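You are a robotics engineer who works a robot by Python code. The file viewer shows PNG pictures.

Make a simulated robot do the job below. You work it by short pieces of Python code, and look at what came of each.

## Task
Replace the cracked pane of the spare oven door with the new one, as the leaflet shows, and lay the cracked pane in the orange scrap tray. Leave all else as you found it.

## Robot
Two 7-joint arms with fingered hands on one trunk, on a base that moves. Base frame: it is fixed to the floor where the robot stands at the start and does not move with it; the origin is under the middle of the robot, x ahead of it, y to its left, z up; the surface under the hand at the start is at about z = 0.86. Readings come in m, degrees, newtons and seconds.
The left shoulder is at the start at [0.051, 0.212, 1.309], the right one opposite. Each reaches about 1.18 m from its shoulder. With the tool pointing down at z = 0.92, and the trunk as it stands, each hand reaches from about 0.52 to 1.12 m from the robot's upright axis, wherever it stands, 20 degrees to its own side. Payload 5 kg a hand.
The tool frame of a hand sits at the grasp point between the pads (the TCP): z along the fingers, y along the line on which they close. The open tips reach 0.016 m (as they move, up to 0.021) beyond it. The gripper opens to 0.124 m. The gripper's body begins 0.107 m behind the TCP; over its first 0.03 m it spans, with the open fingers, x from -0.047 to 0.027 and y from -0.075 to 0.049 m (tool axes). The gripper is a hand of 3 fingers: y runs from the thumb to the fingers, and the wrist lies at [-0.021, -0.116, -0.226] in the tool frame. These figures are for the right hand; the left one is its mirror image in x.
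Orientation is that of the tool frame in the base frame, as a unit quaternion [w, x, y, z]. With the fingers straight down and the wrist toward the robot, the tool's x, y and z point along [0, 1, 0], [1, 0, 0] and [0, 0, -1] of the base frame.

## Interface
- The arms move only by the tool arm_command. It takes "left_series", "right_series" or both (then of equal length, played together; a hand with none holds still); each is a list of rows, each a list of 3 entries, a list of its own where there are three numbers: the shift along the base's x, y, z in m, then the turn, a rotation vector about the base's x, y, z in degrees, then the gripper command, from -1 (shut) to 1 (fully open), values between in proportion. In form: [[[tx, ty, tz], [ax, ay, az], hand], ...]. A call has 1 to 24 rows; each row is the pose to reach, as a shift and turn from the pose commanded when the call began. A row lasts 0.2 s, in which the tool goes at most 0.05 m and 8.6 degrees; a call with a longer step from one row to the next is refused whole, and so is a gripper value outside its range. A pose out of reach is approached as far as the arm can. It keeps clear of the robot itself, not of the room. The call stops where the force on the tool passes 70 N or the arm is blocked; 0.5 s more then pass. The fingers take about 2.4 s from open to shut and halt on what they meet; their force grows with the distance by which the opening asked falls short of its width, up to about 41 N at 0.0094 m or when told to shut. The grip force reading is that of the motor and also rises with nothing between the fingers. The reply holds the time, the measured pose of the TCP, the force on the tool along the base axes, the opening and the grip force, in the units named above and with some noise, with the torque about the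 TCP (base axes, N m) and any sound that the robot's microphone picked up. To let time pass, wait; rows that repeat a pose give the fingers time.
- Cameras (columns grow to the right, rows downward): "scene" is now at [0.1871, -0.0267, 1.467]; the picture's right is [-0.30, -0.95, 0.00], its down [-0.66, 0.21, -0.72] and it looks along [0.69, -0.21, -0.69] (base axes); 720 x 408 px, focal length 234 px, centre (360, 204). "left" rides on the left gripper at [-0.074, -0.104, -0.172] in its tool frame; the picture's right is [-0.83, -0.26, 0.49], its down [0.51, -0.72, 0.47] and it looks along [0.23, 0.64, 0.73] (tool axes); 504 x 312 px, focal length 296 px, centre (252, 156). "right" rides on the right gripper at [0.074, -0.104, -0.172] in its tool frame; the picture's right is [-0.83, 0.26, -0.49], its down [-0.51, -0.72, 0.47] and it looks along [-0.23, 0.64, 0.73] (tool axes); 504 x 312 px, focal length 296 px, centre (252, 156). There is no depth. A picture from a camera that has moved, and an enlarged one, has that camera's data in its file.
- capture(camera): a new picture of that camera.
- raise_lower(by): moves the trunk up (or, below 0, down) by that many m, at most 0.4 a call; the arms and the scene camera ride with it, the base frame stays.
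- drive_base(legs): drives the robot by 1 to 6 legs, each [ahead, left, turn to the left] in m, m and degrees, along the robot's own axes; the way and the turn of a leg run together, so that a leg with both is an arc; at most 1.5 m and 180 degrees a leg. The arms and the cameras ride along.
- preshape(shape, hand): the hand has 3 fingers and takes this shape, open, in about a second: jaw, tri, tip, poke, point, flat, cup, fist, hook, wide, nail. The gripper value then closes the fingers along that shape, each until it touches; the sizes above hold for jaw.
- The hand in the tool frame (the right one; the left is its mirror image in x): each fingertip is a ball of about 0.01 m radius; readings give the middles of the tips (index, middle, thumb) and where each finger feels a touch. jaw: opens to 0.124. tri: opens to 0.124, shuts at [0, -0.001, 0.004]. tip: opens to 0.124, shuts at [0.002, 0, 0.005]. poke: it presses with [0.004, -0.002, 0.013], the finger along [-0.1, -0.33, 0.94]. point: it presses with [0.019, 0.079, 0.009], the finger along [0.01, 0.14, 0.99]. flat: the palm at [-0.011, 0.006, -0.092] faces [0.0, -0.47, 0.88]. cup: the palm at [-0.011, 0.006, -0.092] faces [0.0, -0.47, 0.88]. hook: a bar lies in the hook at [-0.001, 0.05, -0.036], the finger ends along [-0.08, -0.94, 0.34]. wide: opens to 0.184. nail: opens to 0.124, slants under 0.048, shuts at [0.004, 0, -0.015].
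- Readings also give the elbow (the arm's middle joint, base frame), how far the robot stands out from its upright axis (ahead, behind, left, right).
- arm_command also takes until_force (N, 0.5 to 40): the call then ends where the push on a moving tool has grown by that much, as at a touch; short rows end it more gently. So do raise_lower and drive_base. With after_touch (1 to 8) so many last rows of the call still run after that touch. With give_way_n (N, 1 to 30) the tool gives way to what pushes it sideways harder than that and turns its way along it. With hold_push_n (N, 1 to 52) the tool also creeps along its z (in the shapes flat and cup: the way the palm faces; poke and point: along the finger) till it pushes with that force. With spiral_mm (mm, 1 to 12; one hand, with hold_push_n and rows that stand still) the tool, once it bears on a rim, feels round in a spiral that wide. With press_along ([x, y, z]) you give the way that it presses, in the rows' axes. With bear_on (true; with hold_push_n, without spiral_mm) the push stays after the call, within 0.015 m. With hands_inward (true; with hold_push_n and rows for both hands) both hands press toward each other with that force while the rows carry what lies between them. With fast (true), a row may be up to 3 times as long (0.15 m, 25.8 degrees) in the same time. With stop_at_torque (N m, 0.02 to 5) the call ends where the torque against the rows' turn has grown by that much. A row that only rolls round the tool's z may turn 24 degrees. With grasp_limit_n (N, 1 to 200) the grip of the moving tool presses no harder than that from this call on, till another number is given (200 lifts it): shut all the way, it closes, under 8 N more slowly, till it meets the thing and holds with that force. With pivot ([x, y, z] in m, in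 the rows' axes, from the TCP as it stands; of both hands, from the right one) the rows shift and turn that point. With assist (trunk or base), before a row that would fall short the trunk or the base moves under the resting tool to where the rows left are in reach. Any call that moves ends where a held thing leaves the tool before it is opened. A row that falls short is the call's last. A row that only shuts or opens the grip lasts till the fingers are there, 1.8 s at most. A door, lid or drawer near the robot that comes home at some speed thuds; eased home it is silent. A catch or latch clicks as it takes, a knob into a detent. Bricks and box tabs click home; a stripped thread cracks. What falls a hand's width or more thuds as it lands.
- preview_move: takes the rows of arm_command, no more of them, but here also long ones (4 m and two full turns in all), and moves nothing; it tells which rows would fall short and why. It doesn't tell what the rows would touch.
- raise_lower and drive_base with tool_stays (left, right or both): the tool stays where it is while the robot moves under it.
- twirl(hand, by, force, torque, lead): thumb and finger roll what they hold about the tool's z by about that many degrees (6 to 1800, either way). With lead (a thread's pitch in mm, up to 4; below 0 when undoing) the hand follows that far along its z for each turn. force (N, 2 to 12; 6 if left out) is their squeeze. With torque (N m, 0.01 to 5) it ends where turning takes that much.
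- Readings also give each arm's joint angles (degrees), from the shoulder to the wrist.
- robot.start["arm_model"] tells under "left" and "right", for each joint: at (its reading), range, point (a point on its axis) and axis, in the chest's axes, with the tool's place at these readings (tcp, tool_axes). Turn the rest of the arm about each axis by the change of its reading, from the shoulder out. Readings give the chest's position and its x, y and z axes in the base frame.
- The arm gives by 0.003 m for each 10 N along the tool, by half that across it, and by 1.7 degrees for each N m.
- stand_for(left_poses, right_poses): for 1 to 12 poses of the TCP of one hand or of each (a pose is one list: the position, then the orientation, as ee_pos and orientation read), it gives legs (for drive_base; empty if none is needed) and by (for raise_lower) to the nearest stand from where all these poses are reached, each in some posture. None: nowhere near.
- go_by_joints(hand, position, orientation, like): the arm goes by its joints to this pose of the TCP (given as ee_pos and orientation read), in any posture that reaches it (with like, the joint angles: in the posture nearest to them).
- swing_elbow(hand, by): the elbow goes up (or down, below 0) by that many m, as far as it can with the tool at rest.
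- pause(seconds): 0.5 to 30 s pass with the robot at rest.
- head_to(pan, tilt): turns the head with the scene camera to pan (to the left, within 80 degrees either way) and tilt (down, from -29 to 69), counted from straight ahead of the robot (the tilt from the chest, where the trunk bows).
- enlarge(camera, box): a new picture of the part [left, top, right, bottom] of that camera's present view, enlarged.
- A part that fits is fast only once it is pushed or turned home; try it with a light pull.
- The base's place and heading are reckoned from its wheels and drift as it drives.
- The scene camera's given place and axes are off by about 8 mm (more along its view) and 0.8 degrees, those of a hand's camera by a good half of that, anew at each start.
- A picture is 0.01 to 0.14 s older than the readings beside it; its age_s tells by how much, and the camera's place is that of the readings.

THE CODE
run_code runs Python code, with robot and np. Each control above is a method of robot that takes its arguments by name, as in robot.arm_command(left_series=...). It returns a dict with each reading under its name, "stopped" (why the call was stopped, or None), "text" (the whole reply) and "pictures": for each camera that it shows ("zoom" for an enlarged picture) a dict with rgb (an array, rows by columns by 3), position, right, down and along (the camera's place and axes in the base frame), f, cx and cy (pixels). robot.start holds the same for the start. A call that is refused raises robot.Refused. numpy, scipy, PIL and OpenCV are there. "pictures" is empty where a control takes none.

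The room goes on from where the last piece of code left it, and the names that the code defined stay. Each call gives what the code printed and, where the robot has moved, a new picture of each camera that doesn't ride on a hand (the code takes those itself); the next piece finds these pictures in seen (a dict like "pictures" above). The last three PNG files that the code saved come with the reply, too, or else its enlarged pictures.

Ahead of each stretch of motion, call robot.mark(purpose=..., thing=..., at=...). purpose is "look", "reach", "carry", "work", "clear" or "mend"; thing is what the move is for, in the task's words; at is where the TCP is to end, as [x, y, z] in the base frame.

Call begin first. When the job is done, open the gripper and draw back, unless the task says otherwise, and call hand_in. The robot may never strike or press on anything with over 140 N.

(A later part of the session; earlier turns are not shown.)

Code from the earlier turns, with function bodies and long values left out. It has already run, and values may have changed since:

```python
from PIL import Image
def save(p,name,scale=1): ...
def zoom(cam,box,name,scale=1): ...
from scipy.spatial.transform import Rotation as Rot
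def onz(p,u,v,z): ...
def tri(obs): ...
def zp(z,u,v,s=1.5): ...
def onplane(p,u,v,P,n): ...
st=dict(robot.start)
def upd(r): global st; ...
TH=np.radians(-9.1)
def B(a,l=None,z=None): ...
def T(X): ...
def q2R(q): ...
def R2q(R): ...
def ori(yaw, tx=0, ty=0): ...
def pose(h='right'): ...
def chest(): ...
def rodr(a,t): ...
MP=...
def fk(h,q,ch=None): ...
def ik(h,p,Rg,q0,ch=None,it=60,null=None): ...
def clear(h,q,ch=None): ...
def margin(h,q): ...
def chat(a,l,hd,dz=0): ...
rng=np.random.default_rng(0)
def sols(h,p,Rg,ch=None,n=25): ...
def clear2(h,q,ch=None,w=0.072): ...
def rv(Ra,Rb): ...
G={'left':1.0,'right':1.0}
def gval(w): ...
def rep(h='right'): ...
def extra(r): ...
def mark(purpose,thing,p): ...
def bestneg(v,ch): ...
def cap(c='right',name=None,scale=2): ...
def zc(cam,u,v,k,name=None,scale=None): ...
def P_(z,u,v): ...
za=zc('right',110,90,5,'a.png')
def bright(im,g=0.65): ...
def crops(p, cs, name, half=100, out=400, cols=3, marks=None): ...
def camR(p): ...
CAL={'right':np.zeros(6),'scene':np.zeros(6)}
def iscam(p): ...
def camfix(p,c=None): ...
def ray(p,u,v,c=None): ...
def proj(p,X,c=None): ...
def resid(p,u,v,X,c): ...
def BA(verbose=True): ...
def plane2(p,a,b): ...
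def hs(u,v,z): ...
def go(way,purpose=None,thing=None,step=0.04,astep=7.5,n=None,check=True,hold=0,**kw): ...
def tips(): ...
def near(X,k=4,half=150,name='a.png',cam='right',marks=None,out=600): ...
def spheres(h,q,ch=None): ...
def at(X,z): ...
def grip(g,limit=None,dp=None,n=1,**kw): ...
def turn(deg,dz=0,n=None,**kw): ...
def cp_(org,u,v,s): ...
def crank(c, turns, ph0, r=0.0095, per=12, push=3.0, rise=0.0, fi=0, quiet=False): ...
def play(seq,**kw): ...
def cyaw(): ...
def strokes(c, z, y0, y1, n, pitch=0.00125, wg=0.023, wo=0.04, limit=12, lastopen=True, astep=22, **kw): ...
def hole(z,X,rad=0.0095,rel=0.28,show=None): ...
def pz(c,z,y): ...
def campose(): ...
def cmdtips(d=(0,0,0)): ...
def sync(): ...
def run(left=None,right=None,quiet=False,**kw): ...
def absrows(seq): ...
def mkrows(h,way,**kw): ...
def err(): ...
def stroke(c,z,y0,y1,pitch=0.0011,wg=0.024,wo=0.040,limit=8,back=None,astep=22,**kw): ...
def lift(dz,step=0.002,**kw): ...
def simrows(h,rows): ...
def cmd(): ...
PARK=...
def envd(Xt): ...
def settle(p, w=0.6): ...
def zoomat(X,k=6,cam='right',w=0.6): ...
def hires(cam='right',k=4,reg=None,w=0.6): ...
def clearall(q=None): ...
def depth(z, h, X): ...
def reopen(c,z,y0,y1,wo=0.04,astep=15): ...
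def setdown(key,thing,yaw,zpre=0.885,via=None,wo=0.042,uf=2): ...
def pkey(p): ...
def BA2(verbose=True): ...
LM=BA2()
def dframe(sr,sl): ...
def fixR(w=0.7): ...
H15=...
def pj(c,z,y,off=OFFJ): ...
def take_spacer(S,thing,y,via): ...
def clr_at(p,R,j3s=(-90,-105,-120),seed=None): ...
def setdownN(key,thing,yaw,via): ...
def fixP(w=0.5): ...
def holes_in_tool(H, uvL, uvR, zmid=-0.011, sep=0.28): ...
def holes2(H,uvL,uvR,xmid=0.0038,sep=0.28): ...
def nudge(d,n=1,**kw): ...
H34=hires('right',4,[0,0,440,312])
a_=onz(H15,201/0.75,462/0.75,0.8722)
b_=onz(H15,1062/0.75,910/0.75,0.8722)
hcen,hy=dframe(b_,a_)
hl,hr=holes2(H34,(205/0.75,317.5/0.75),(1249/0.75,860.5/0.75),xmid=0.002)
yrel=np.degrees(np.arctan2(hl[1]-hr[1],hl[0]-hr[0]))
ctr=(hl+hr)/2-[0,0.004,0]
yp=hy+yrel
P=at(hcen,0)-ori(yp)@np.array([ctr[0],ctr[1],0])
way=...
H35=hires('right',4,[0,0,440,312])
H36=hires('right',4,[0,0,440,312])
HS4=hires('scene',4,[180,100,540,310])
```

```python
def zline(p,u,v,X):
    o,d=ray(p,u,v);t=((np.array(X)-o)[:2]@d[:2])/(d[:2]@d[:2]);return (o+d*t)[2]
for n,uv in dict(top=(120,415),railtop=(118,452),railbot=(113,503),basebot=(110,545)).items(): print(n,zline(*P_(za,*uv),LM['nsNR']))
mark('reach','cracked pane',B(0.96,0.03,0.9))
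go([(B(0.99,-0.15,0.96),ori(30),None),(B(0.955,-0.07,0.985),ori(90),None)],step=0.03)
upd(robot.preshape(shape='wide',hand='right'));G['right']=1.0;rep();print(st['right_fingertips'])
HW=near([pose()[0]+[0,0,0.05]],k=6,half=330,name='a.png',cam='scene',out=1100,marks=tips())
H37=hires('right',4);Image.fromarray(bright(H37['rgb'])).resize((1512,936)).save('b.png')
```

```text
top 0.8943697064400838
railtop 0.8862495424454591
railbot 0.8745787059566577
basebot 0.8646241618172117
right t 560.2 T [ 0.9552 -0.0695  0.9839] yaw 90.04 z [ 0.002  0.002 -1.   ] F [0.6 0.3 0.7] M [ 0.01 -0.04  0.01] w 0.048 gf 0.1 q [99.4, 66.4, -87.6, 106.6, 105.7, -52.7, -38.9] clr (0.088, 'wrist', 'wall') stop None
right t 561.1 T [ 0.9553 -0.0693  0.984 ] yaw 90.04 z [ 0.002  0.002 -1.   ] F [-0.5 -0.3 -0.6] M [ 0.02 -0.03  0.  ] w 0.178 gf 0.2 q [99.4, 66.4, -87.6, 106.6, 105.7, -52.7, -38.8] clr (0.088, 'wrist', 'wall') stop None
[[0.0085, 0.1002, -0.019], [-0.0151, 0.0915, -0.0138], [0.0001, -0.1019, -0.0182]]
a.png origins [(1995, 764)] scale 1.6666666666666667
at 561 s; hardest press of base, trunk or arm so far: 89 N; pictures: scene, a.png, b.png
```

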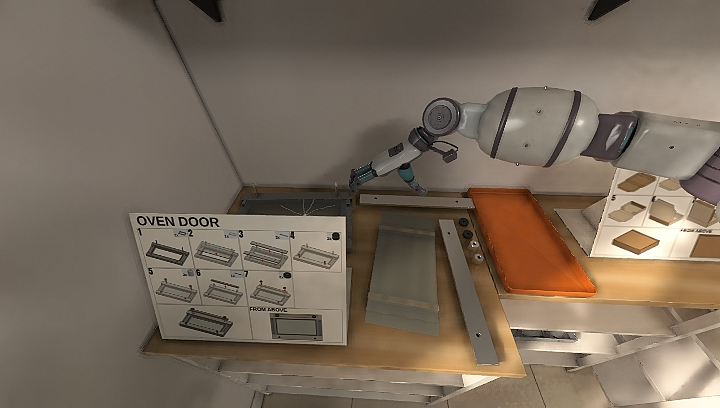

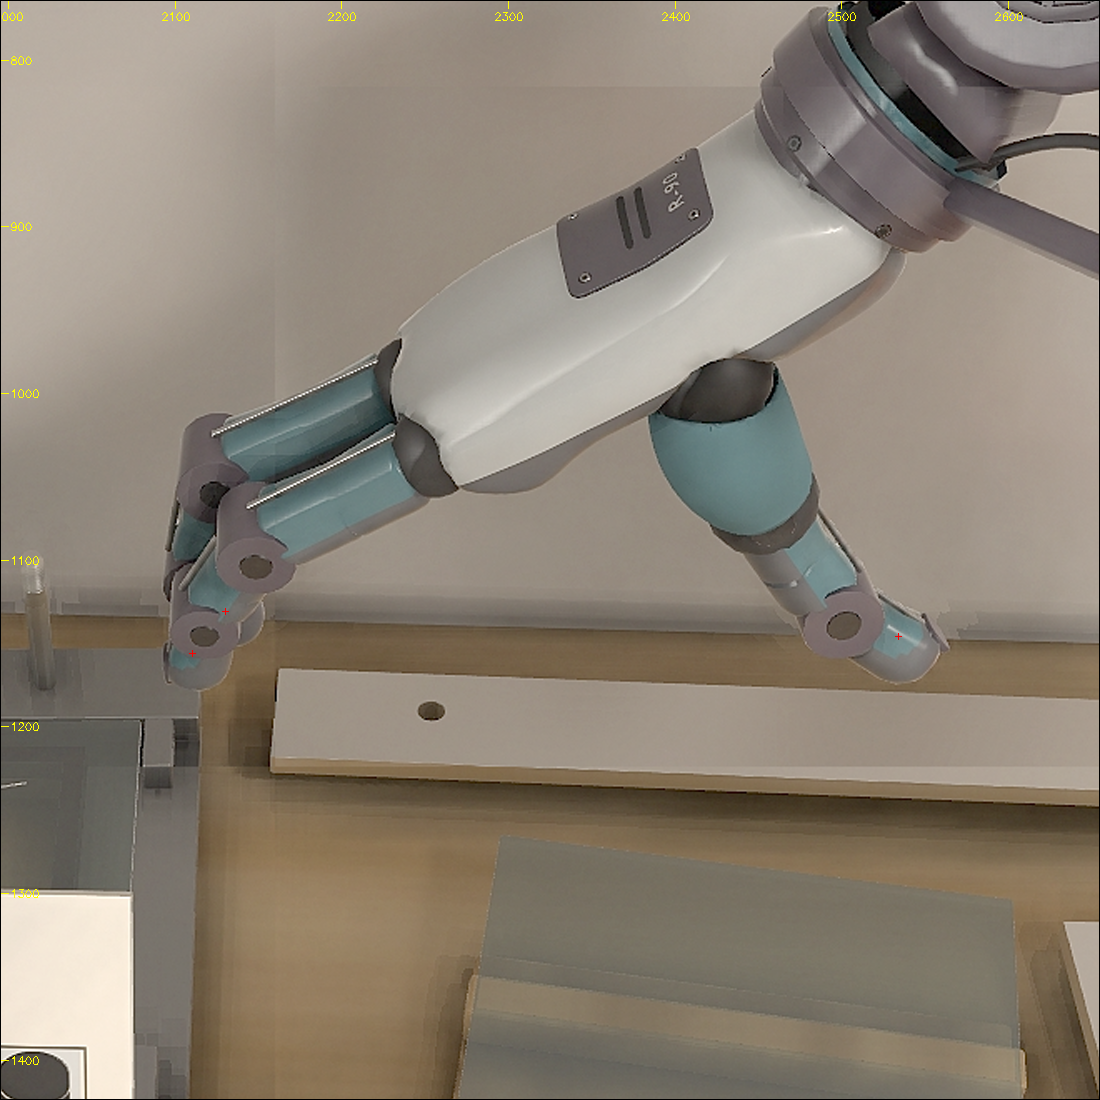

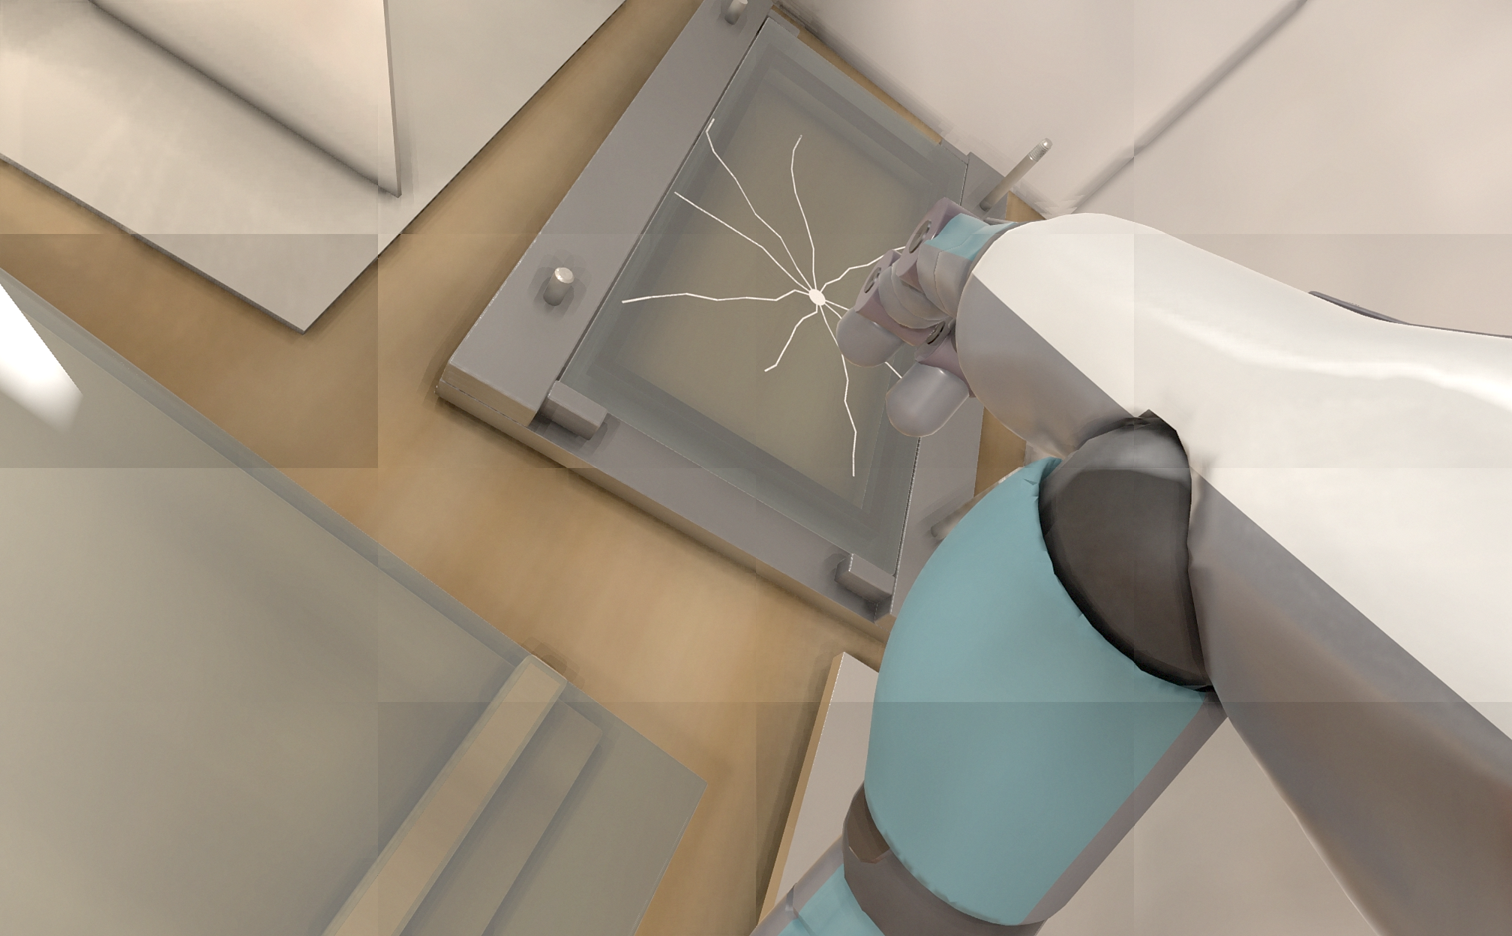

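```python
FT={'right':np.array([-0.0037,0.071,0.0051]),'left':np.array([0.003,0.0707,0.0048])}   # middle between index and middle tips, jaw open
HALF=0.175+0.0085
def handpose(h,M,phi,tau,gap=0.0):
    psi=phi if h=='left' else phi-180
    R=ori(psi,tau);u=B(np.cos(np.radians(psi)),np.sin(np.radians(psi)),0)
    return M+u*(HALF+gap)-R@FT[h],R
def armarm(ql,qr,ch=None):
    A=spheres('left',ql,ch);Bs=spheres('right',qr,ch)
    XA=np.array([s[0] for s in A]);XB=np.array([s[0] for s in Bs]);D=np.linalg.norm(XA[:,None]-XB[None],axis=2)-np.array([s[1] for s in A])[:,None]-np.array([s[1] for s in Bs])[None]
    i,j=np.unravel_index(D.argmin(),D.shape);return round(float(D.min()),3),A[i][2],Bs[j][2]
KP={'door':(B(0.9592,0.2295,0.885),90.4),'mid':(B(0.95,-0.18,0.95),90),'tray':(B(0.915,-0.495,0.885),177),'new':(B(0.797,-0.116,0.885),171)}
def sols2(h,p,Rg,ch,n=30):
    out=[];rg=MP[h][5]
    for i in range(n):
        q0=rng.uniform(rg[:,0],rg[:,1]);q0[0]=rng.uniform(60,130);q0[1]=rng.uniform(0,70);q0[3]=rng.uniform(40,110);q0[2]=rng.uniform(70,125)*(1 if h=='left' else -1)
        q,e=ik(h,p,Rg,q0,ch)
        if e<1e-3: out.append((clear(h,q,ch),margin(h,q),q))
    out.sort(key=lambda s:-min(s[0][0],0.05)-min(s[1],20)*0.002)
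    return out
ch=chat(0.27,-0.24,15)
for k,(M,phi) in KP.items():
    for h,tau in(('left',24),('right',32)):
        s=sols2(h,*handpose(h,M,phi,tau),ch);print(k,h,len(s))
        for sg in(1,-1):
            ss=[x for x in s if x[2][5]*sg>0]
            if ss: print('    ',ss[0][0],round(ss[0][1]),np.round(ss[0][2]),T(fk(h,ss[0][2],ch)[2][3]).round(2))
```

```text
door left 21
     (0.03, 'hand', 'lwall') 6 [ 119.  -17.  125.   74.   64.   51. -150.] [ 0.74 -0.01  1.36]
     (0.03, 'hand', 'lwall') 10 [ 124.  -13.  134.   74. -127.  -46.   34.] [0.73 0.02 1.4 ]
door right 22
     (0.067, 'cam', 'wall') 24 [  99.    9.  -90.   74. -101.   91.  -10.] [ 0.84 -0.35  1.22]
     (0.067, 'cam', 'wall') 8 [  83.    5.  -65.   74.   56. -107.  164.] [ 0.8  -0.33  1.11]
mid left 1
     (-0.021, 'fore', 'leaf') 1 [  86.   23.  -67.   95. -121.  114.  -43.] [0.63 0.24 1.14]
mid right 20
     (0.063, 'cam', 'wall') 22 [100.  58. -85. 112. -98.  93. -20.] [ 0.75 -0.73  1.26]
     (0.063, 'cam', 'wall') 12 [  83.   55.  -64.  112.   75. -103.  158.] [ 0.74 -0.72  1.19]
tray left 1
     (0.04, 'upper', 'leaf') 7 [ 91. -16. -90.  82. -96.  95.  81.] [ 0.72 -0.07  1.16]
tray right 22
     (-0.031, 'hand', 'wall') 34 [  88.   64.  -75.   89. -103.   81. -137.] [ 0.7  -0.77  1.23]
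     (-0.032, 'hand', 'wall') 30 [ 80.  63. -64.  89.  73. -85.  42.] [ 0.7  -0.77  1.2 ]
new left 2
     (0.028, 'fore', 'leaf') 1 [  71.   31.  -70.  130. -105.  114.   68.] [0.53 0.28 1.05]
new right 23
     (0.101, 'hand', 'wall') 36 [ 106.   37. -100.  101. -101.   79.  -90.] [ 0.83 -0.58  1.27]
     (0.101, 'hand', 'wall') 34 [102.  37. -96. 101.  77. -81.  89.] [ 0.83 -0.58  1.25]
at 561 s; hardest press of base, trunk or arm so far: 89 N; pictures: none, as the robot has not moved
```

```python
def sols2(h,p,Rg,ch,n=30):
    out=[];rg=MP[h][5]
    for i in range(n):
        q0=rng.uniform(rg[:,0],rg[:,1]);q0[0]=rng.uniform(60,140);q0[1]=rng.uniform(0,70);q0[3]=rng.uniform(40,110);q0[2]=-rng.uniform(70,140)
        q,e=ik(h,p,Rg,q0,ch)
        if e<1e-3: out.append((clear(h,q,ch),margin(h,q),q))
    out.sort(key=lambda s:-min(s[0][0],0.05)-min(s[1],20)*0.002)
    return out
for stand in((0.27,-0.24,15,0),(0.22,-0.30,0,0.05)):
  ch=chat(*stand);print(stand)
  for k,(M,phi) in KP.items():
    for h,tau in(('left',24),):
        s=sols2(h,*handpose(h,M,phi,tau),ch,n=40);print(k,h,len(s))
        for sg in(1,-1):
            ss=[x for x in s if x[2][5]*sg>0]
            if ss: print('    ',ss[0][0],round(ss[0][1]),np.round(ss[0][2]),T(fk(h,ss[0][2],ch)[2][3]).round(2))
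```

```text
(0.27, -0.24, 15, 0)
door left 33
     (0.03, 'upper', 'lwall') 19 [ 121.   43. -128.   74.  -86.   66.  -74.] [0.54 0.37 1.36]
     (0.021, 'upper', 'lwall') 26 [ 117.   45. -121.   74.   89.  -70.  106.] [0.53 0.38 1.34]
mid left 26
     (0.071, 'cam', 'wall') 32 [ 122.   22. -115.   95.  -88.   79.  -34.] [0.66 0.24 1.39]
     (0.071, 'cam', 'wall') 26 [ 114.   25. -104.   95.   85.  -88.  146.] [0.65 0.26 1.33]
tray left 29
     (0.072, 'upper', 'leaf') 6 [100. -17. -98.  82. -86.  85.  81.] [ 0.73 -0.07  1.23]
     (0.078, 'upper', 'leaf') 6 [101. -17. -99.  82.  95. -84. -99.] [ 0.74 -0.08  1.23]
new left 27
     (0.035, 'cam', 'leaf') 14 [ 99.  34. -99. 130. -94.  88.  73.] [0.6  0.31 1.23]
     (0.035, 'cam', 'leaf') 14 [ 105.   33. -105.  130.   88.  -83. -107.] [0.61 0.31 1.26]
(0.22, -0.3, 0, 0.05)
door left 31
     (0.03, 'fore', 'leaf') 43 [ 103.   62. -104.   65.  -98.   71.  -83.] [0.52 0.32 1.32]
     (0.03, 'hand', 'lwall') 31 [ 110.   61. -116.   65.   87.  -68.   98.] [0.53 0.31 1.34]
mid left 30
     (0.057, 'fore', 'leaf') 21 [  98.   47.  -87.   96. -108.   94.  -41.] [0.62 0.24 1.28]
     (0.071, 'cam', 'wall') 30 [ 115.   44. -112.   95.   84.  -81.  142.] [0.64 0.22 1.38]
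tray left 26
     (0.071, 'upper', 'shelf') 21 [ 117.   -2. -122.   89.  -66.   60.   75.] [ 0.75 -0.13  1.4 ]
     (0.109, 'upper', 'shelf') 26 [ 108.    3. -111.   89.  102.  -71. -101.] [ 0.75 -0.1   1.33]
new left 29
     (0.035, 'cam', 'leaf') 15 [  84.   57.  -88.  129. -102.   90.   64.] [0.53 0.29 1.23]
     (0.035, 'cam', 'leaf') 15 [  92.   57.  -97.  129.   80.  -85. -115.] [0.55 0.29 1.26]
at 561 s; hardest press of base, trunk or arm so far: 89 N; pictures: none, as the robot has not moved
```

```python
def interp(keys,dl=0.04,da=8):
    out=[]
    for (M0,p0),(M1,p1) in zip(keys[:-1],keys[1:]):
        n=int(np.ceil(max(np.linalg.norm(M1-M0)/dl,abs(p1-p0)/da,1)))
        out+=[(M0+(M1-M0)*(i+1)/n,p0+(p1-p0)*(i+1)/n) for i in range(n)]
    return out
K=[(B(0.9592,0.2295,0.885),90.4),(B(0.9592,0.2295,0.93),90.4),(B(0.955,-0.12,0.93),90),(B(0.88,-0.33,0.93),30),(B(0.875,-0.495,0.93),-3),(B(0.875,-0.495,0.88),-3),(B(0.875,-0.495,0.95),-3),(B(0.797,-0.116,0.95),-9),(B(0.797,-0.116,0.885),-9),(B(0.797,-0.116,0.93),-9),(B(0.90,-0.17,0.93),45),(B(0.955,-0.12,0.93),90),(B(0.9592,0.2295,0.93),90.4)]
def ikj3(h,p,R,q,j3,ch):
    q=np.array(q,float)
    for it in range(5): q[2]=j3;q,e=ik(h,p,R,q,ch)
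    return q,e
def simpath(ch,j3l,j3r,tl=18,tr=28,verbose=False):
    ql,e1=ikj3('left',*handpose('left',*K[0],tl),[110,55,j3l,68,87,-68,100],j3l,ch);qr,e2=ikj3('right',*handpose('right',*K[0],tr),[100,10,j3r,74,-100,90,-10],j3r,ch)
    rec=[]
    for M,phi in [K[0]]+interp(K):
        ql,e1=ik('left',*handpose('left',M,phi,tl),ql,ch);qr,e2=ik('right',*handpose('right',M,phi,tr),qr,ch)
        rec.append((clear('left',ql,ch),clear('right',qr,ch),armarm(ql,qr,ch),round(margin('left',ql)),round(margin('right',qr)),round(max(e1,e2),3),T(M).round(2).tolist(),round(phi),ql.round().tolist(),qr.round().tolist()))
    if verbose:
        for r_ in rec[::3]: print(r_)
    return [min(r_[k] for r_ in rec) for k in range(5)]+[max(r_[5] for r_ in rec)]
for stand in((0.27,-0.24,15,0),(0.27,-0.24,5,0),(0.24,-0.28,5,0),(0.24,-0.28,5,0.05),(0.30,-0.30,10,0.0),(0.22,-0.22,0,0.0),(0.30,-0.22,0,0.0)):
    for j3l in(-115,-128):
        print(stand,j3l,simpath(chat(*stand),j3l,-100))
```

```text
(0.27, -0.24, 15, 0) -115 [(0.015, 'upper', 'lwall'), (0.06, 'cam', 'wall'), (0.026, 'fore', 'wrist'), 1, 2, np.float64(0.0)]
(0.27, -0.24, 15, 0) -128 [(0.025, 'upper', 'lwall'), (0.06, 'cam', 'wall'), (0.027, 'fore', 'wrist'), 0, 2, np.float64(0.0)]
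(0.27, -0.24, 5, 0) -115 [(-0.004, 'upper', 'lwall'), (0.06, 'cam', 'wall'), (0.036, 'fore', 'wrist'), 14, 7, np.float64(0.0)]
(0.27, -0.24, 5, 0) -128 [(0.003, 'upper', 'lwall'), (0.06, 'cam', 'wall'), (0.037, 'fore', 'wrist'), 13, 7, np.float64(0.0)]
(0.24, -0.28, 5, 0) -115 [(0.022, 'fore', 'leaf'), (0.06, 'cam', 'wall'), (0.02, 'fore', 'wrist'), 17, 7, np.float64(0.0)]
(0.24, -0.28, 5, 0) -128 [(0.036, 'hand', 'wall'), (0.06, 'cam', 'wall'), (0.022, 'fore', 'wrist'), 16, 7, np.float64(0.0)]
(0.24, -0.28, 5, 0.05) -115 [(0.035, 'fore', 'leaf'), (0.06, 'cam', 'wall'), (0.023, 'fore', 'wrist'), 16, 6, np.float64(0.0)]
(0.24, -0.28, 5, 0.05) -128 [(0.036, 'hand', 'wall'), (0.06, 'cam', 'wall'), (0.026, 'fore', 'wrist'), 14, 6, np.float64(0.0)]
(0.3, -0.3, 10, 0.0) -115 [(0.023, 'fore', 'leaf'), (0.06, 'cam', 'wall'), (0.019, 'cam', 'fore'), 16, 2, np.float64(0.0)]
(0.3, -0.3, 10, 0.0) -128 [(0.036, 'hand', 'wall'), (0.06, 'cam', 'wall'), (0.019, 'cam', 'fore'), 15, 2, np.float64(0.0)]
(0.22, -0.22, 0, 0.0) -115 [(-0.003, 'upper', 'lwall'), (0.06, 'cam', 'wall'), (0.031, 'fore', 'wrist'), 15, 8, np.float64(0.0)]
(0.22, -0.22, 0, 0.0) -128 [(0.004, 'upper', 'lwall'), (0.06, 'cam', 'wall'), (0.032, 'fore', 'wrist'), 14, 8, np.float64(0.0)]
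(0.3, -0.22, 0, 0.0) -115 [(-0.039, 'upper', 'lwall'), (0.06, 'cam', 'wall'), (0.035, 'cam', 'fore'), 19, 5, np.float64(0.0)]
(0.3, -0.22, 0, 0.0) -128 [(-0.035, 'upper', 'lwall'), (0.06, 'cam', 'wall'), (0.035, 'cam', 'fore'), 18, 5, np.float64(0.0)]
at 561 s; hardest press of base, trunk or arm so far: 89 N; pictures: none, as the robot has not moved
```

```python
print(simpath(chat(0.21,-0.30,5,0.04),-122,-100,verbose=True))
for tl,tr in((18,36),(22,40),(25,45)):
    for j3r in(-90,-110): print(tl,tr,j3r,simpath(chat(0.21,-0.30,5,0.04),-122,j3r,tl,tr))
```

```text
((0.037, 'fore', 'leaf'), (0.059, 'fore', 'leaf'), (0.098, 'wrist', 'wrist'), 25, 0, np.float64(0.006), [0.96, 0.23, 0.88], 90, [113.0, 51.0, -122.0, 63.0, 86.0, -67.0, 102.0], [96.0, -23.0, -90.0, 28.0, -106.0, 88.0, -33.0])
((0.072, 'fore', 'leaf'), (0.067, 'cam', 'wall'), (0.093, 'wrist', 'wrist'), 25, 8, np.float64(0.0), [0.96, 0.19, 0.93], 90, [117.0, 52.0, -122.0, 70.0, 84.0, -71.0, 107.0], [100.0, -15.0, -90.0, 43.0, -103.0, 93.0, -27.0])
((0.072, 'cam', 'wall'), (0.064, 'cam', 'wall'), (0.095, 'wrist', 'wrist'), 25, 21, np.float64(0.0), [0.96, 0.07, 0.93], 90, [119.0, 48.0, -122.0, 80.0, 83.0, -75.0, 120.0], [100.0, 2.0, -90.0, 66.0, -103.0, 94.0, -21.0])
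((0.069, 'cam', 'wall'), (0.062, 'cam', 'wall'), (0.096, 'wrist', 'wrist'), 26, 21, np.float64(0.0), [0.96, -0.04, 0.93], 90, [119.0, 42.0, -121.0, 87.0, 83.0, -77.0, 131.0], [99.0, 16.0, -90.0, 80.0, -103.0, 94.0, -21.0])
((0.067, 'cam', 'wall'), (0.083, 'cam', 'wall'), (0.098, 'wrist', 'wrist'), 27, 21, np.float64(0.0), [0.95, -0.15, 0.93], 82, [118.0, 34.0, -120.0, 88.0, 83.0, -78.0, 133.0], [99.0, 29.0, -89.0, 93.0, -102.0, 94.0, -13.0])
((0.075, 'cam', 'wall'), (0.156, 'hand', 'table'), (0.097, 'wrist', 'wrist'), 29, 19, np.float64(0.0), [0.92, -0.23, 0.93], 60, [117.0, 27.0, -118.0, 87.0, 80.0, -73.0, 118.0], [96.0, 38.0, -88.0, 108.0, -101.0, 96.0, 14.0])
((0.069, 'hand', 'wall'), (0.156, 'hand', 'table'), (0.091, 'wrist', 'wrist'), 30, 20, np.float64(0.0), [0.89, -0.3, 0.93], 38, [116.0, 19.0, -117.0, 85.0, 78.0, -69.0, 103.0], [93.0, 45.0, -86.0, 118.0, -99.0, 95.0, 40.0])
((0.046, 'hand', 'wall'), (0.156, 'hand', 'table'), (0.087, 'wrist', 'wrist'), 31, 20, np.float64(0.0), [0.88, -0.4, 0.93], 17, [114.0, 8.0, -114.0, 76.0, 79.0, -65.0, 86.0], [90.0, 52.0, -84.0, 124.0, -98.0, 93.0, 59.0])
((0.036, 'hand', 'wall'), (0.156, 'hand', 'table'), (0.042, 'fore', 'wrist'), 17, 19, np.float64(0.0), [0.87, -0.5, 0.93], -3, [110.0, -6.0, -111.0, 62.0, 82.0, -63.0, 65.0], [88.0, 59.0, -82.0, 125.0, -97.0, 90.0, 73.0])
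((0.036, 'hand', 'wall'), (0.141, 'hand', 'table'), (0.042, 'fore', 'wrist'), 16, 19, np.float64(0.0), [0.87, -0.5, 0.91], -3, [109.0, -7.0, -111.0, 61.0, 82.0, -62.0, 65.0], [87.0, 59.0, -83.0, 125.0, -98.0, 89.0, 73.0])
((0.054, 'hand', 'wall'), (0.176, 'hand', 'table'), (0.043, 'fore', 'wrist'), 26, 18, np.float64(0.0), [0.86, -0.42, 0.95], -4, [114.0, 3.0, -111.0, 74.0, 81.0, -62.0, 67.0], [90.0, 50.0, -82.0, 126.0, -96.0, 92.0, 85.0])
((0.082, 'hand', 'wall'), (0.176, 'hand', 'table'), (0.037, 'fore', 'wrist'), 33, 21, np.float64(0.0), [0.84, -0.31, 0.95], -6, [116.0, 16.0, -114.0, 87.0, 79.0, -59.0, 66.0], [90.0, 35.0, -83.0, 123.0, -97.0, 94.0, 98.0])
((0.102, 'fore', 'shelf'), (0.168, 'hand', 'leaf'), (0.025, 'fore', 'wrist'), 31, 21, np.float64(0.0), [0.81, -0.19, 0.95], -8, [118.0, 29.0, -116.0, 96.0, 77.0, -57.0, 61.0], [91.0, 20.0, -84.0, 116.0, -98.0, 94.0, 108.0])
((0.068, 'fore', 'leaf'), (0.098, 'hand', 'leaf'), (0.015, 'fore', 'wrist'), 29, 23, np.float64(0.0), [0.8, -0.12, 0.92], -9, [117.0, 36.0, -118.0, 99.0, 74.0, -53.0, 56.0], [89.0, 10.0, -87.0, 108.0, -102.0, 92.0, 111.0])
((0.078, 'fore', 'leaf'), (0.102, 'hand', 'leaf'), (0.014, 'fore', 'wrist'), 29, 22, np.float64(0.0), [0.8, -0.12, 0.93], -9, [118.0, 36.0, -118.0, 99.0, 75.0, -54.0, 56.0], [90.0, 10.0, -86.0, 109.0, -101.0, 93.0, 111.0])
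((0.083, 'fore', 'leaf'), (0.156, 'hand', 'table'), (0.059, 'fore', 'wrist'), 29, 21, np.float64(0.0), [0.84, -0.14, 0.93], 14, [117.0, 34.0, -118.0, 93.0, 75.0, -60.0, 75.0], [92.0, 20.0, -87.0, 112.0, -98.0, 94.0, 83.0])
((0.078, 'hand', 'wall'), (0.156, 'hand', 'table'), (0.089, 'wrist', 'wrist'), 29, 20, np.float64(0.0), [0.89, -0.16, 0.93], 37, [117.0, 32.0, -118.0, 89.0, 76.0, -66.0, 94.0], [95.0, 28.0, -89.0, 111.0, -97.0, 95.0, 50.0])
((0.077, 'cam', 'wall'), (0.156, 'hand', 'table'), (0.095, 'wrist', 'wrist'), 29, 20, np.float64(0.0), [0.92, -0.15, 0.93], 60, [117.0, 34.0, -118.0, 88.0, 78.0, -73.0, 113.0], [98.0, 30.0, -90.0, 103.0, -99.0, 95.0, 19.0])
((0.067, 'cam', 'wall'), (0.084, 'cam', 'wall'), (0.098, 'wrist', 'wrist'), 29, 22, np.float64(0.0), [0.95, -0.13, 0.93], 82, [117.0, 36.0, -118.0, 88.0, 81.0, -79.0, 131.0], [100.0, 27.0, -92.0, 92.0, -101.0, 93.0, -12.0])
((0.069, 'cam', 'wall'), (0.062, 'cam', 'wall'), (0.096, 'wrist', 'wrist'), 28, 23, np.float64(0.0), [0.96, -0.04, 0.93], 90, [117.0, 42.0, -119.0, 87.0, 82.0, -79.0, 131.0], [101.0, 16.0, -92.0, 80.0, -101.0, 92.0, -21.0])
((0.072, 'cam', 'wall'), (0.064, 'cam', 'wall'), (0.095, 'wrist', 'wrist'), 27, 22, np.float64(0.0), [0.96, 0.07, 0.93], 90, [117.0, 49.0, -120.0, 80.0, 81.0, -76.0, 120.0], [101.0, 2.0, -92.0, 66.0, -101.0, 93.0, -21.0])
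((0.07, 'fore', 'leaf'), (0.067, 'cam', 'wall'), (0.093, 'wrist', 'wrist'), 27, 8, np.float64(0.0), [0.96, 0.19, 0.93], 90, [116.0, 52.0, -120.0, 70.0, 83.0, -72.0, 107.0], [101.0, -15.0, -92.0, 43.0, -101.0, 92.0, -27.0])
[(0.036, 'hand', 'wall'), (0.059, 'fore', 'leaf'), (0.012, 'fore', 'wrist'), 16, 0, np.float64(0.006)]
18 36 -90 [(0.036, 'hand', 'wall'), (0.059, 'cam', 'wall'), (0.034, 'fore', 'wrist'), 16, 7, np.float64(0.0)]
18 36 -110 [(0.036, 'hand', 'wall'), (0.059, 'cam', 'wall'), (0.034, 'fore', 'wrist'), 16, 6, np.float64(0.0)]
22 40 -90 [(0.028, 'hand', 'wall'), (0.058, 'cam', 'wall'), (0.055, 'fore', 'wrist'), 14, 9, np.float64(0.0)]
22 40 -110 [(0.028, 'hand', 'wall'), (0.058, 'cam', 'wall'), (0.055, 'fore', 'wrist'), 14, 9, np.float64(0.0)]
25 45 -90 [(0.022, 'hand', 'wall'), (0.058, 'cam', 'wall'), (0.081, 'fore', 'wrist'), 13, 6, np.float64(0.0)]
25 45 -110 [(0.022, 'hand', 'wall'), (0.058, 'cam', 'wall'), (0.081, 'fore', 'wrist'), 13, 6, np.float64(0.0)]
at 561 s; hardest press of base, trunk or arm so far: 89 N; pictures: none, as the robot has not moved
```

```python
for stand in((0.25,-0.28,8,0.03),(0.25,-0.30,10,0.03),(0.27,-0.31,8,0.03),(0.25,-0.28,8,0.0)):
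    print(stand,simpath(chat(*stand),-125,-95,20,38))
def drive_to(a,l,hd,thing,purpose='reach'):
    x,y,h0=st['robot x, y, heading'];tgt=B(a,l,0);h1=hd+np.degrees(TH);dh=h1-h0
    d=Rot.from_euler('z',-(h0+dh/2),degrees=True).as_matrix()@(tgt-np.array([x,y,0]))
    pr=pose()[0];pn=tgt+Rot.from_euler('z',dh,degrees=True).as_matrix()@(pr-np.array([x,y,0]))
    mark(purpose,thing,pn)
    r=upd(robot.drive_base(legs=[[float(d[0]),float(d[1]),float(dh)]]));extra(r)
    x,y,h=st['robot x, y, heading'];print('stand',T([x,y,0]),h-np.degrees(TH));rep();rep('left');sync()
    return r
mark('reach','cracked pane',pose()[0])
upd(robot.preshape(shape='jaw',hand='right'));G['right']=1.0
drive_to(0.03,-0.29,9,'cracked pane, with both hands')
```

```text
(0.25, -0.28, 8, 0.03) [(0.032, 'hand', 'wall'), (0.059, 'cam', 'wall'), (0.059, 'fore', 'wrist'), 11, 3, np.float64(0.0)]
(0.25, -0.3, 10, 0.03) [(0.032, 'hand', 'wall'), (0.059, 'cam', 'wall'), (0.052, 'fore', 'wrist'), 11, 2, np.float64(0.0)]
(0.27, -0.31, 8, 0.03) [(0.032, 'hand', 'wall'), (0.059, 'cam', 'wall'), (0.057, 'cam', 'fore'), 16, 1, np.float64(0.0)]
(0.25, -0.28, 8, 0.0) [(0.032, 'hand', 'wall'), (0.059, 'cam', 'wall'), (0.056, 'fore', 'wrist'), 12, 2, np.float64(0.0)]
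stand [ 0.0373 -0.2932  0.    ] 9.5
right t 564.1 T [ 0.7142 -0.4479  0.9867] yaw 80.23 z [ 0.004  0.004 -1.   ] F [-0.6 -0.2 -0.5] M [ 0.06 -0.03  0.01] w 0.1239 gf 0.0 q [99.3, 66.5, -87.5, 106.7, 105.7, -52.6, -38.9] clr (0.198, 'hand', 'table') stop None
left t 564.1 T [ 0.2554 -0.0069  0.6801] yaw 9.75 z [ 0.003  0.005 -1.   ] F [-0.5 -0.2  0.3] M [ 0.04 -0.01 -0.01] w 0.0315 gf 0.0 q [-29.1, 11.6, 3.2, 135.5, 5.1, -48.8, 8.0] clr (0.232, 'hand', 'table') stop None
at 564 s; hardest press of base, trunk or arm so far: 89 N; pictures: scene
```

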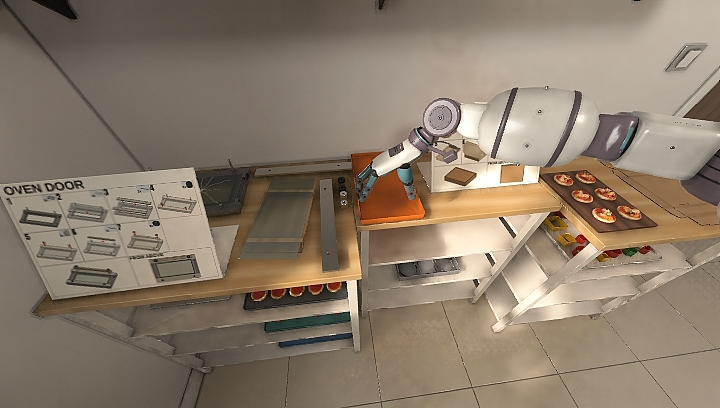

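```python
print(K, KP, FT, HALF)
p=cap('scene','s.png',2)
```

```text
[(array([0.9834, 0.0749, 0.885 ]), 90.4), (array([0.9834, 0.0749, 0.93  ]), 90.4), (array([ 0.924 , -0.2695,  0.93  ]), 90), (array([ 0.8167, -0.465 ,  0.93  ]), 30), (array([ 0.7857, -0.6272,  0.93  ]), -3), (array([ 0.7857, -0.6272,  0.88  ]), -3), (array([ 0.7857, -0.6272,  0.95  ]), -3), (array([ 0.7686, -0.2406,  0.95  ]), -9), (array([ 0.7686, -0.2406,  0.885 ]), -9), (array([ 0.7686, -0.2406,  0.93  ]), -9), (array([ 0.8618, -0.3102,  0.93  ]), 45), (array([ 0.924 , -0.2695,  0.93  ]), 90), (array([0.9834, 0.0749, 0.93  ]), 90.4)] {'door': (array([0.9834, 0.0749, 0.885 ]), 90.4), 'mid': (array([ 0.9096, -0.328 ,  0.95  ]), 90), 'tray': (array([ 0.8252, -0.6335,  0.885 ]), 177), 'new': (array([ 0.7686, -0.2406,  0.885 ]), 171)} {'right': array([-0.0037,  0.071 ,  0.0051]), 'left': array([0.003 , 0.0707, 0.0048])} 0.1835
at 564 s; hardest press of base, trunk or arm so far: 89 N; pictures: s.png
```

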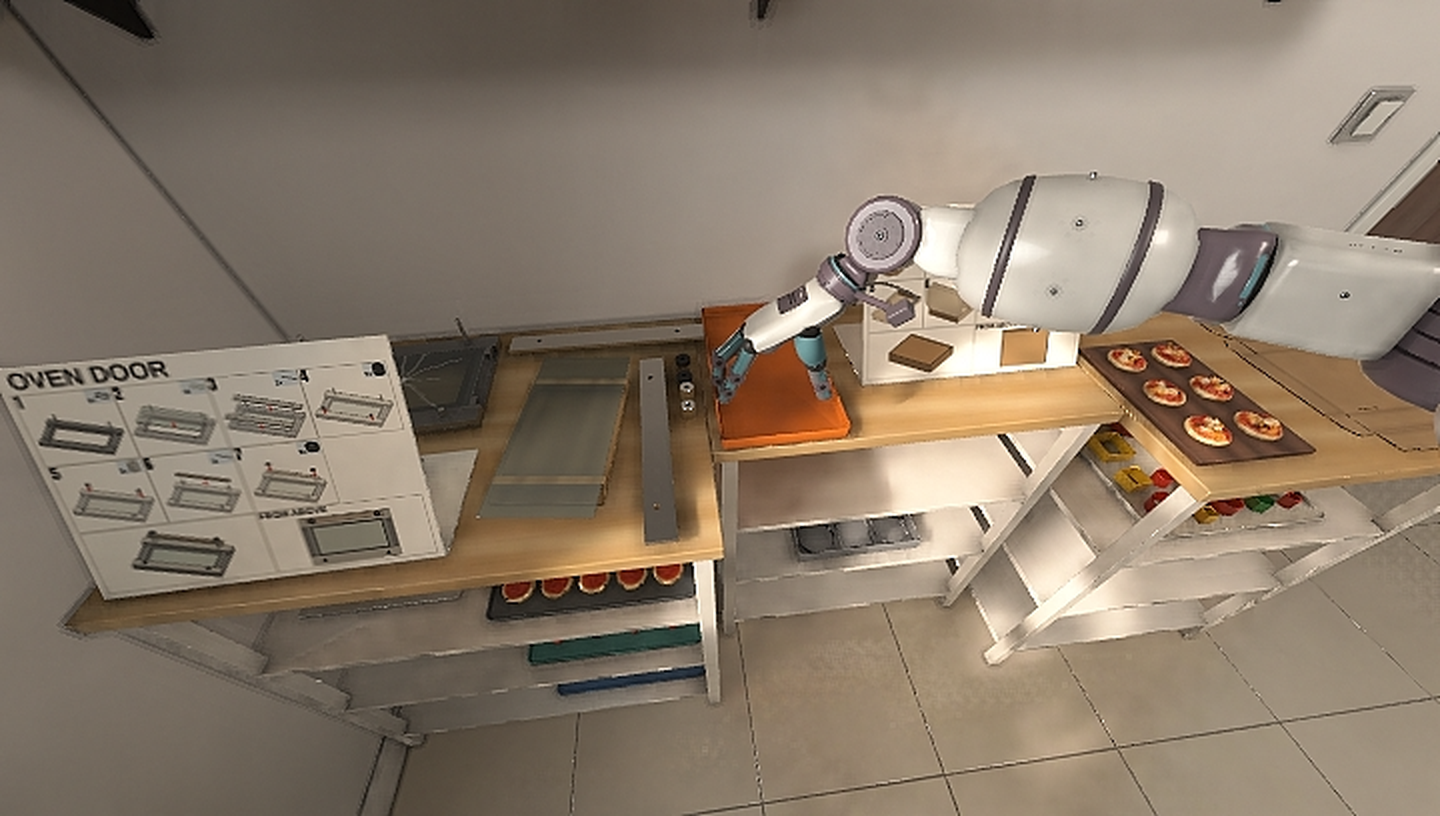

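```python
def iscam(p): return p.get('cam') or ('scene' if p['rgb'].shape[1]%720==0 else 'right')
CAL['left']=np.zeros(6)
def cap(c='right',name=None,scale=2):
    p=robot.capture(camera=c)['pictures'][c];p['cam']=c
    if name: save(p,name,scale)
    return p
_zc0=zc
def zc(cam,u,v,k,name=None,scale=None):
    z=_zc0(cam,u,v,k,name,scale);z['cam']=cam;return z
def zoomat(X,k=6,cam='right',w=0.6):
    p0=cap(cam);u,v=proj(p0,X);return settle(zc(cam,u,v,k),w)
def near(X,k=4,half=150,name='a.png',cam='right',marks=None,out=600):
    p0=cap(cam)
    uv=[proj(p0,x) for x in X];m=half/k
    H=hires(cam,k,[min(u for u,v in uv)-m,min(v for u,v in uv)-m,max(u for u,v in uv)+m,max(v for u,v in uv)+m])
    crops(H,[proj(H,x) for x in X],name,half=half,out=out,cols=min(len(X),2 if out>400 else 3),marks=[proj(H,x) for x in (marks if marks is not None else X)])
    return H
_envd1=envd
def envd(Xt):
    d=_envd1(Xt);Xt=np.atleast_2d(Xt);a,l,z=Xt.T
    dv=np.array([0.15,0.265]);s=np.clip(((a-0.82)*dv[0]+(z-0.86)*dv[1])/(dv@dv),0,1)
    d['pizza']=np.sqrt((a-0.82-s*dv[0])**2+(z-0.86-s*dv[1])**2+(l-np.clip(l,-1.1,-0.63))**2)
    return d
for stand in [(0.25,-0.29,9,0),(0.25,-0.29,9,0.03),(0.25,-0.26,10,0.03),(0.27,-0.27,8,0.03)]:
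    ch=chat(*stand)
    for tr in (25,32,38):
        print(stand,tr,simpath(ch,-122,-90,tl=20,tr=tr))
```

```text
(0.25, -0.29, 9, 0) 25 [(0.028, 'cam', 'pizza'), (0.061, 'cam', 'wall'), (0.014, 'fore', 'wrist'), 12, 10, np.float64(0.0)]
(0.25, -0.29, 9, 0) 32 [(0.028, 'cam', 'pizza'), (0.06, 'cam', 'wall'), (0.033, 'fore', 'wrist'), 12, 6, np.float64(0.0)]
(0.25, -0.29, 9, 0) 38 [(0.028, 'cam', 'pizza'), (0.059, 'cam', 'wall'), (0.051, 'fore', 'wrist'), 12, 2, np.float64(0.0)]
(0.25, -0.29, 9, 0.03) 25 [(0.028, 'cam', 'pizza'), (0.061, 'cam', 'wall'), (0.016, 'fore', 'wrist'), 12, 10, np.float64(0.0)]
(0.25, -0.29, 9, 0.03) 32 [(0.028, 'cam', 'pizza'), (0.06, 'cam', 'wall'), (0.037, 'fore', 'wrist'), 12, 7, np.float64(0.0)]
(0.25, -0.29, 9, 0.03) 38 [(0.028, 'cam', 'pizza'), (0.059, 'cam', 'wall'), (0.054, 'fore', 'wrist'), 12, 3, np.float64(0.0)]
(0.25, -0.26, 10, 0.03) 25 [(0.028, 'cam', 'pizza'), (0.061, 'cam', 'wall'), (0.021, 'fore', 'wrist'), 7, 10, np.float64(0.0)]
(0.25, -0.26, 10, 0.03) 32 [(0.028, 'cam', 'pizza'), (0.06, 'cam', 'wall'), (0.043, 'fore', 'wrist'), 7, 5, np.float64(0.0)]
(0.25, -0.26, 10, 0.03) 38 [(0.028, 'cam', 'pizza'), (0.059, 'cam', 'wall'), (0.061, 'fore', 'wrist'), 7, 1, np.float64(0.0)]
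(0.27, -0.27, 8, 0.03) 25 [(0.028, 'cam', 'pizza'), (0.061, 'cam', 'wall'), (0.026, 'fore', 'wrist'), 12, 9, np.float64(0.0)]
(0.27, -0.27, 8, 0.03) 32 [(0.028, 'cam', 'pizza'), (0.06, 'cam', 'wall'), (0.044, 'cam', 'fore'), 12, 4, np.float64(0.0)]
(0.27, -0.27, 8, 0.03) 38 [(0.028, 'cam', 'pizza'), (0.059, 'cam', 'wall'), (0.056, 'cam', 'fore'), 12, 0, np.float64(0.0)]
at 564 s; hardest press of base, trunk or arm so far: 89 N; pictures: none, as the robot has not moved
```

```python
ch=chat(0.26,-0.28,9,0.03)
print(simpath(ch,-122,-90,tl=20,tr=30,verbose=True))
for j3 in (-60,-75,-90,-105):
    print(j3,simpath(ch,-122,j3,tl=20,tr=32))
```

```text
((0.038, 'hand', 'lwall'), (0.067, 'cam', 'wall'), (0.114, 'wrist', 'wrist'), 25, 16, np.float64(0.0), [0.96, 0.23, 0.88], 90, [115.0, 52.0, -122.0, 73.0, 84.0, -68.0, 106.0], [97.0, -7.0, -90.0, 57.0, -104.0, 91.0, -17.0])
((0.055, 'upper', 'lwall'), (0.066, 'cam', 'wall'), (0.115, 'wrist', 'wrist'), 25, 21, np.float64(0.0), [0.96, 0.19, 0.93], 90, [119.0, 52.0, -122.0, 79.0, 84.0, -73.0, 110.0], [100.0, -1.0, -89.0, 66.0, -102.0, 94.0, -14.0])
((0.072, 'cam', 'wall'), (0.064, 'cam', 'wall'), (0.117, 'wrist', 'wrist'), 26, 21, np.float64(0.0), [0.96, 0.07, 0.93], 90, [120.0, 48.0, -121.0, 88.0, 83.0, -75.0, 123.0], [99.0, 14.0, -89.0, 83.0, -102.0, 94.0, -12.0])
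((0.069, 'cam', 'wall'), (0.062, 'cam', 'wall'), (0.118, 'wrist', 'wrist'), 27, 21, np.float64(0.0), [0.96, -0.04, 0.93], 90, [120.0, 41.0, -120.0, 94.0, 83.0, -78.0, 135.0], [99.0, 27.0, -89.0, 95.0, -102.0, 94.0, -14.0])
((0.066, 'cam', 'wall'), (0.084, 'cam', 'wall'), (0.119, 'wrist', 'wrist'), 29, 21, np.float64(0.0), [0.95, -0.15, 0.93], 82, [119.0, 33.0, -118.0, 95.0, 83.0, -78.0, 137.0], [98.0, 40.0, -88.0, 106.0, -102.0, 94.0, -7.0])
((0.071, 'cam', 'wall'), (0.156, 'fore', 'pizza'), (0.116, 'wrist', 'wrist'), 30, 21, np.float64(0.0), [0.92, -0.23, 0.93], 60, [118.0, 25.0, -117.0, 93.0, 81.0, -75.0, 122.0], [95.0, 49.0, -87.0, 120.0, -101.0, 94.0, 20.0])
((0.066, 'hand', 'wall'), (0.156, 'hand', 'table'), (0.109, 'wrist', 'wrist'), 32, 14, np.float64(0.0), [0.89, -0.3, 0.93], 38, [117.0, 16.0, -115.0, 90.0, 79.0, -71.0, 106.0], [92.0, 56.0, -86.0, 130.0, -100.0, 93.0, 46.0])
((0.043, 'hand', 'wall'), (0.156, 'hand', 'table'), (0.106, 'wrist', 'wrist'), 27, 9, np.float64(0.0), [0.88, -0.4, 0.93], 17, [114.0, 4.0, -112.0, 80.0, 80.0, -68.0, 89.0], [89.0, 63.0, -85.0, 135.0, -100.0, 90.0, 64.0])
((0.032, 'hand', 'wall'), (0.156, 'hand', 'table'), (0.065, 'fore', 'wrist'), 12, 8, np.float64(0.0), [0.87, -0.5, 0.93], -3, [111.0, -11.0, -109.0, 65.0, 83.0, -66.0, 68.0], [88.0, 70.0, -83.0, 136.0, -99.0, 87.0, 77.0])
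((0.032, 'hand', 'wall'), (0.141, 'hand', 'table'), (0.065, 'fore', 'wrist'), 12, 9, np.float64(0.0), [0.87, -0.5, 0.91], -3, [110.0, -11.0, -110.0, 65.0, 82.0, -65.0, 68.0], [87.0, 70.0, -84.0, 135.0, -100.0, 86.0, 77.0])
((0.05, 'hand', 'wall'), (0.176, 'hand', 'table'), (0.066, 'fore', 'wrist'), 22, 7, np.float64(0.0), [0.86, -0.42, 0.95], -4, [114.0, -1.0, -110.0, 78.0, 82.0, -65.0, 70.0], [90.0, 60.0, -83.0, 137.0, -97.0, 90.0, 90.0])
((0.078, 'hand', 'wall'), (0.166, 'upper', 'pizza'), (0.061, 'fore', 'wrist'), 35, 10, np.float64(0.0), [0.84, -0.31, 0.95], -6, [117.0, 12.0, -112.0, 91.0, 80.0, -63.0, 69.0], [90.0, 42.0, -84.0, 134.0, -99.0, 93.0, 106.0])
((0.09, 'fore', 'shelf'), (0.122, 'upper', 'pizza'), (0.048, 'fore', 'wrist'), 33, 17, np.float64(0.0), [0.81, -0.19, 0.95], -8, [118.0, 24.0, -114.0, 100.0, 78.0, -60.0, 64.0], [91.0, 25.0, -85.0, 127.0, -100.0, 95.0, 117.0])
((0.074, 'fore', 'leaf'), (0.101, 'hand', 'leaf'), (0.039, 'fore', 'wrist'), 30, 22, np.float64(0.0), [0.8, -0.12, 0.92], -9, [117.0, 32.0, -117.0, 103.0, 75.0, -57.0, 60.0], [89.0, 15.0, -88.0, 119.0, -103.0, 93.0, 121.0])
((0.083, 'fore', 'leaf'), (0.105, 'hand', 'leaf'), (0.038, 'fore', 'wrist'), 31, 21, np.float64(0.0), [0.8, -0.12, 0.93], -9, [118.0, 32.0, -116.0, 104.0, 76.0, -57.0, 59.0], [90.0, 15.0, -87.0, 119.0, -102.0, 94.0, 121.0])
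((0.086, 'hand', 'wall'), (0.124, 'upper', 'pizza'), (0.082, 'fore', 'wrist'), 31, 20, np.float64(0.0), [0.84, -0.14, 0.93], 14, [118.0, 31.0, -116.0, 98.0, 76.0, -62.0, 78.0], [92.0, 26.0, -88.0, 124.0, -100.0, 94.0, 92.0])
((0.075, 'hand', 'wall'), (0.153, 'upper', 'pizza'), (0.107, 'wrist', 'wrist'), 31, 21, np.float64(0.0), [0.89, -0.16, 0.93], 37, [117.0, 30.0, -116.0, 94.0, 77.0, -68.0, 97.0], [95.0, 37.0, -89.0, 123.0, -99.0, 93.0, 58.0])
((0.073, 'cam', 'wall'), (0.153, 'fore', 'shelf'), (0.114, 'wrist', 'wrist'), 31, 22, np.float64(0.0), [0.92, -0.15, 0.93], 60, [117.0, 32.0, -116.0, 94.0, 79.0, -74.0, 116.0], [98.0, 40.0, -90.0, 116.0, -99.0, 93.0, 25.0])
((0.067, 'cam', 'wall'), (0.085, 'cam', 'wall'), (0.119, 'wrist', 'wrist'), 31, 23, np.float64(0.0), [0.95, -0.13, 0.93], 82, [118.0, 35.0, -116.0, 95.0, 82.0, -79.0, 135.0], [100.0, 38.0, -91.0, 105.0, -100.0, 92.0, -6.0])
((0.069, 'cam', 'wall'), (0.062, 'cam', 'wall'), (0.118, 'wrist', 'wrist'), 29, 23, np.float64(0.0), [0.96, -0.04, 0.93], 90, [118.0, 41.0, -118.0, 94.0, 82.0, -79.0, 135.0], [101.0, 27.0, -92.0, 95.0, -100.0, 92.0, -13.0])
((0.072, 'cam', 'wall'), (0.064, 'cam', 'wall'), (0.117, 'wrist', 'wrist'), 28, 23, np.float64(0.0), [0.96, 0.07, 0.93], 90, [119.0, 48.0, -119.0, 88.0, 81.0, -77.0, 123.0], [101.0, 14.0, -91.0, 83.0, -100.0, 92.0, -12.0])
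((0.053, 'upper', 'lwall'), (0.066, 'cam', 'wall'), (0.115, 'wrist', 'wrist'), 28, 22, np.float64(0.0), [0.96, 0.19, 0.93], 90, [118.0, 53.0, -119.0, 79.0, 83.0, -74.0, 110.0], [101.0, -1.0, -91.0, 66.0, -100.0, 92.0, -14.0])
[(0.028, 'cam', 'pizza'), (0.06, 'cam', 'wall'), (0.036, 'fore', 'wrist'), 11, 7, np.float64(0.0)]
-60 [(0.028, 'cam', 'pizza'), (0.06, 'cam', 'wall'), (0.043, 'fore', 'wrist'), 11, 0, np.float64(0.0)]
-75 [(0.028, 'cam', 'pizza'), (0.06, 'cam', 'wall'), (0.043, 'fore', 'wrist'), 11, 2, np.float64(0.0)]
-90 [(0.028, 'cam', 'pizza'), (0.06, 'cam', 'wall'), (0.042, 'fore', 'wrist'), 11, 5, np.float64(0.0)]
-105 [(0.028, 'cam', 'pizza'), (0.06, 'cam', 'wall'), (0.042, 'fore', 'wrist'), 11, 5, np.float64(0.0)]
at 564 s; hardest press of base, trunk or arm so far: 89 N; pictures: none, as the robot has not moved
```

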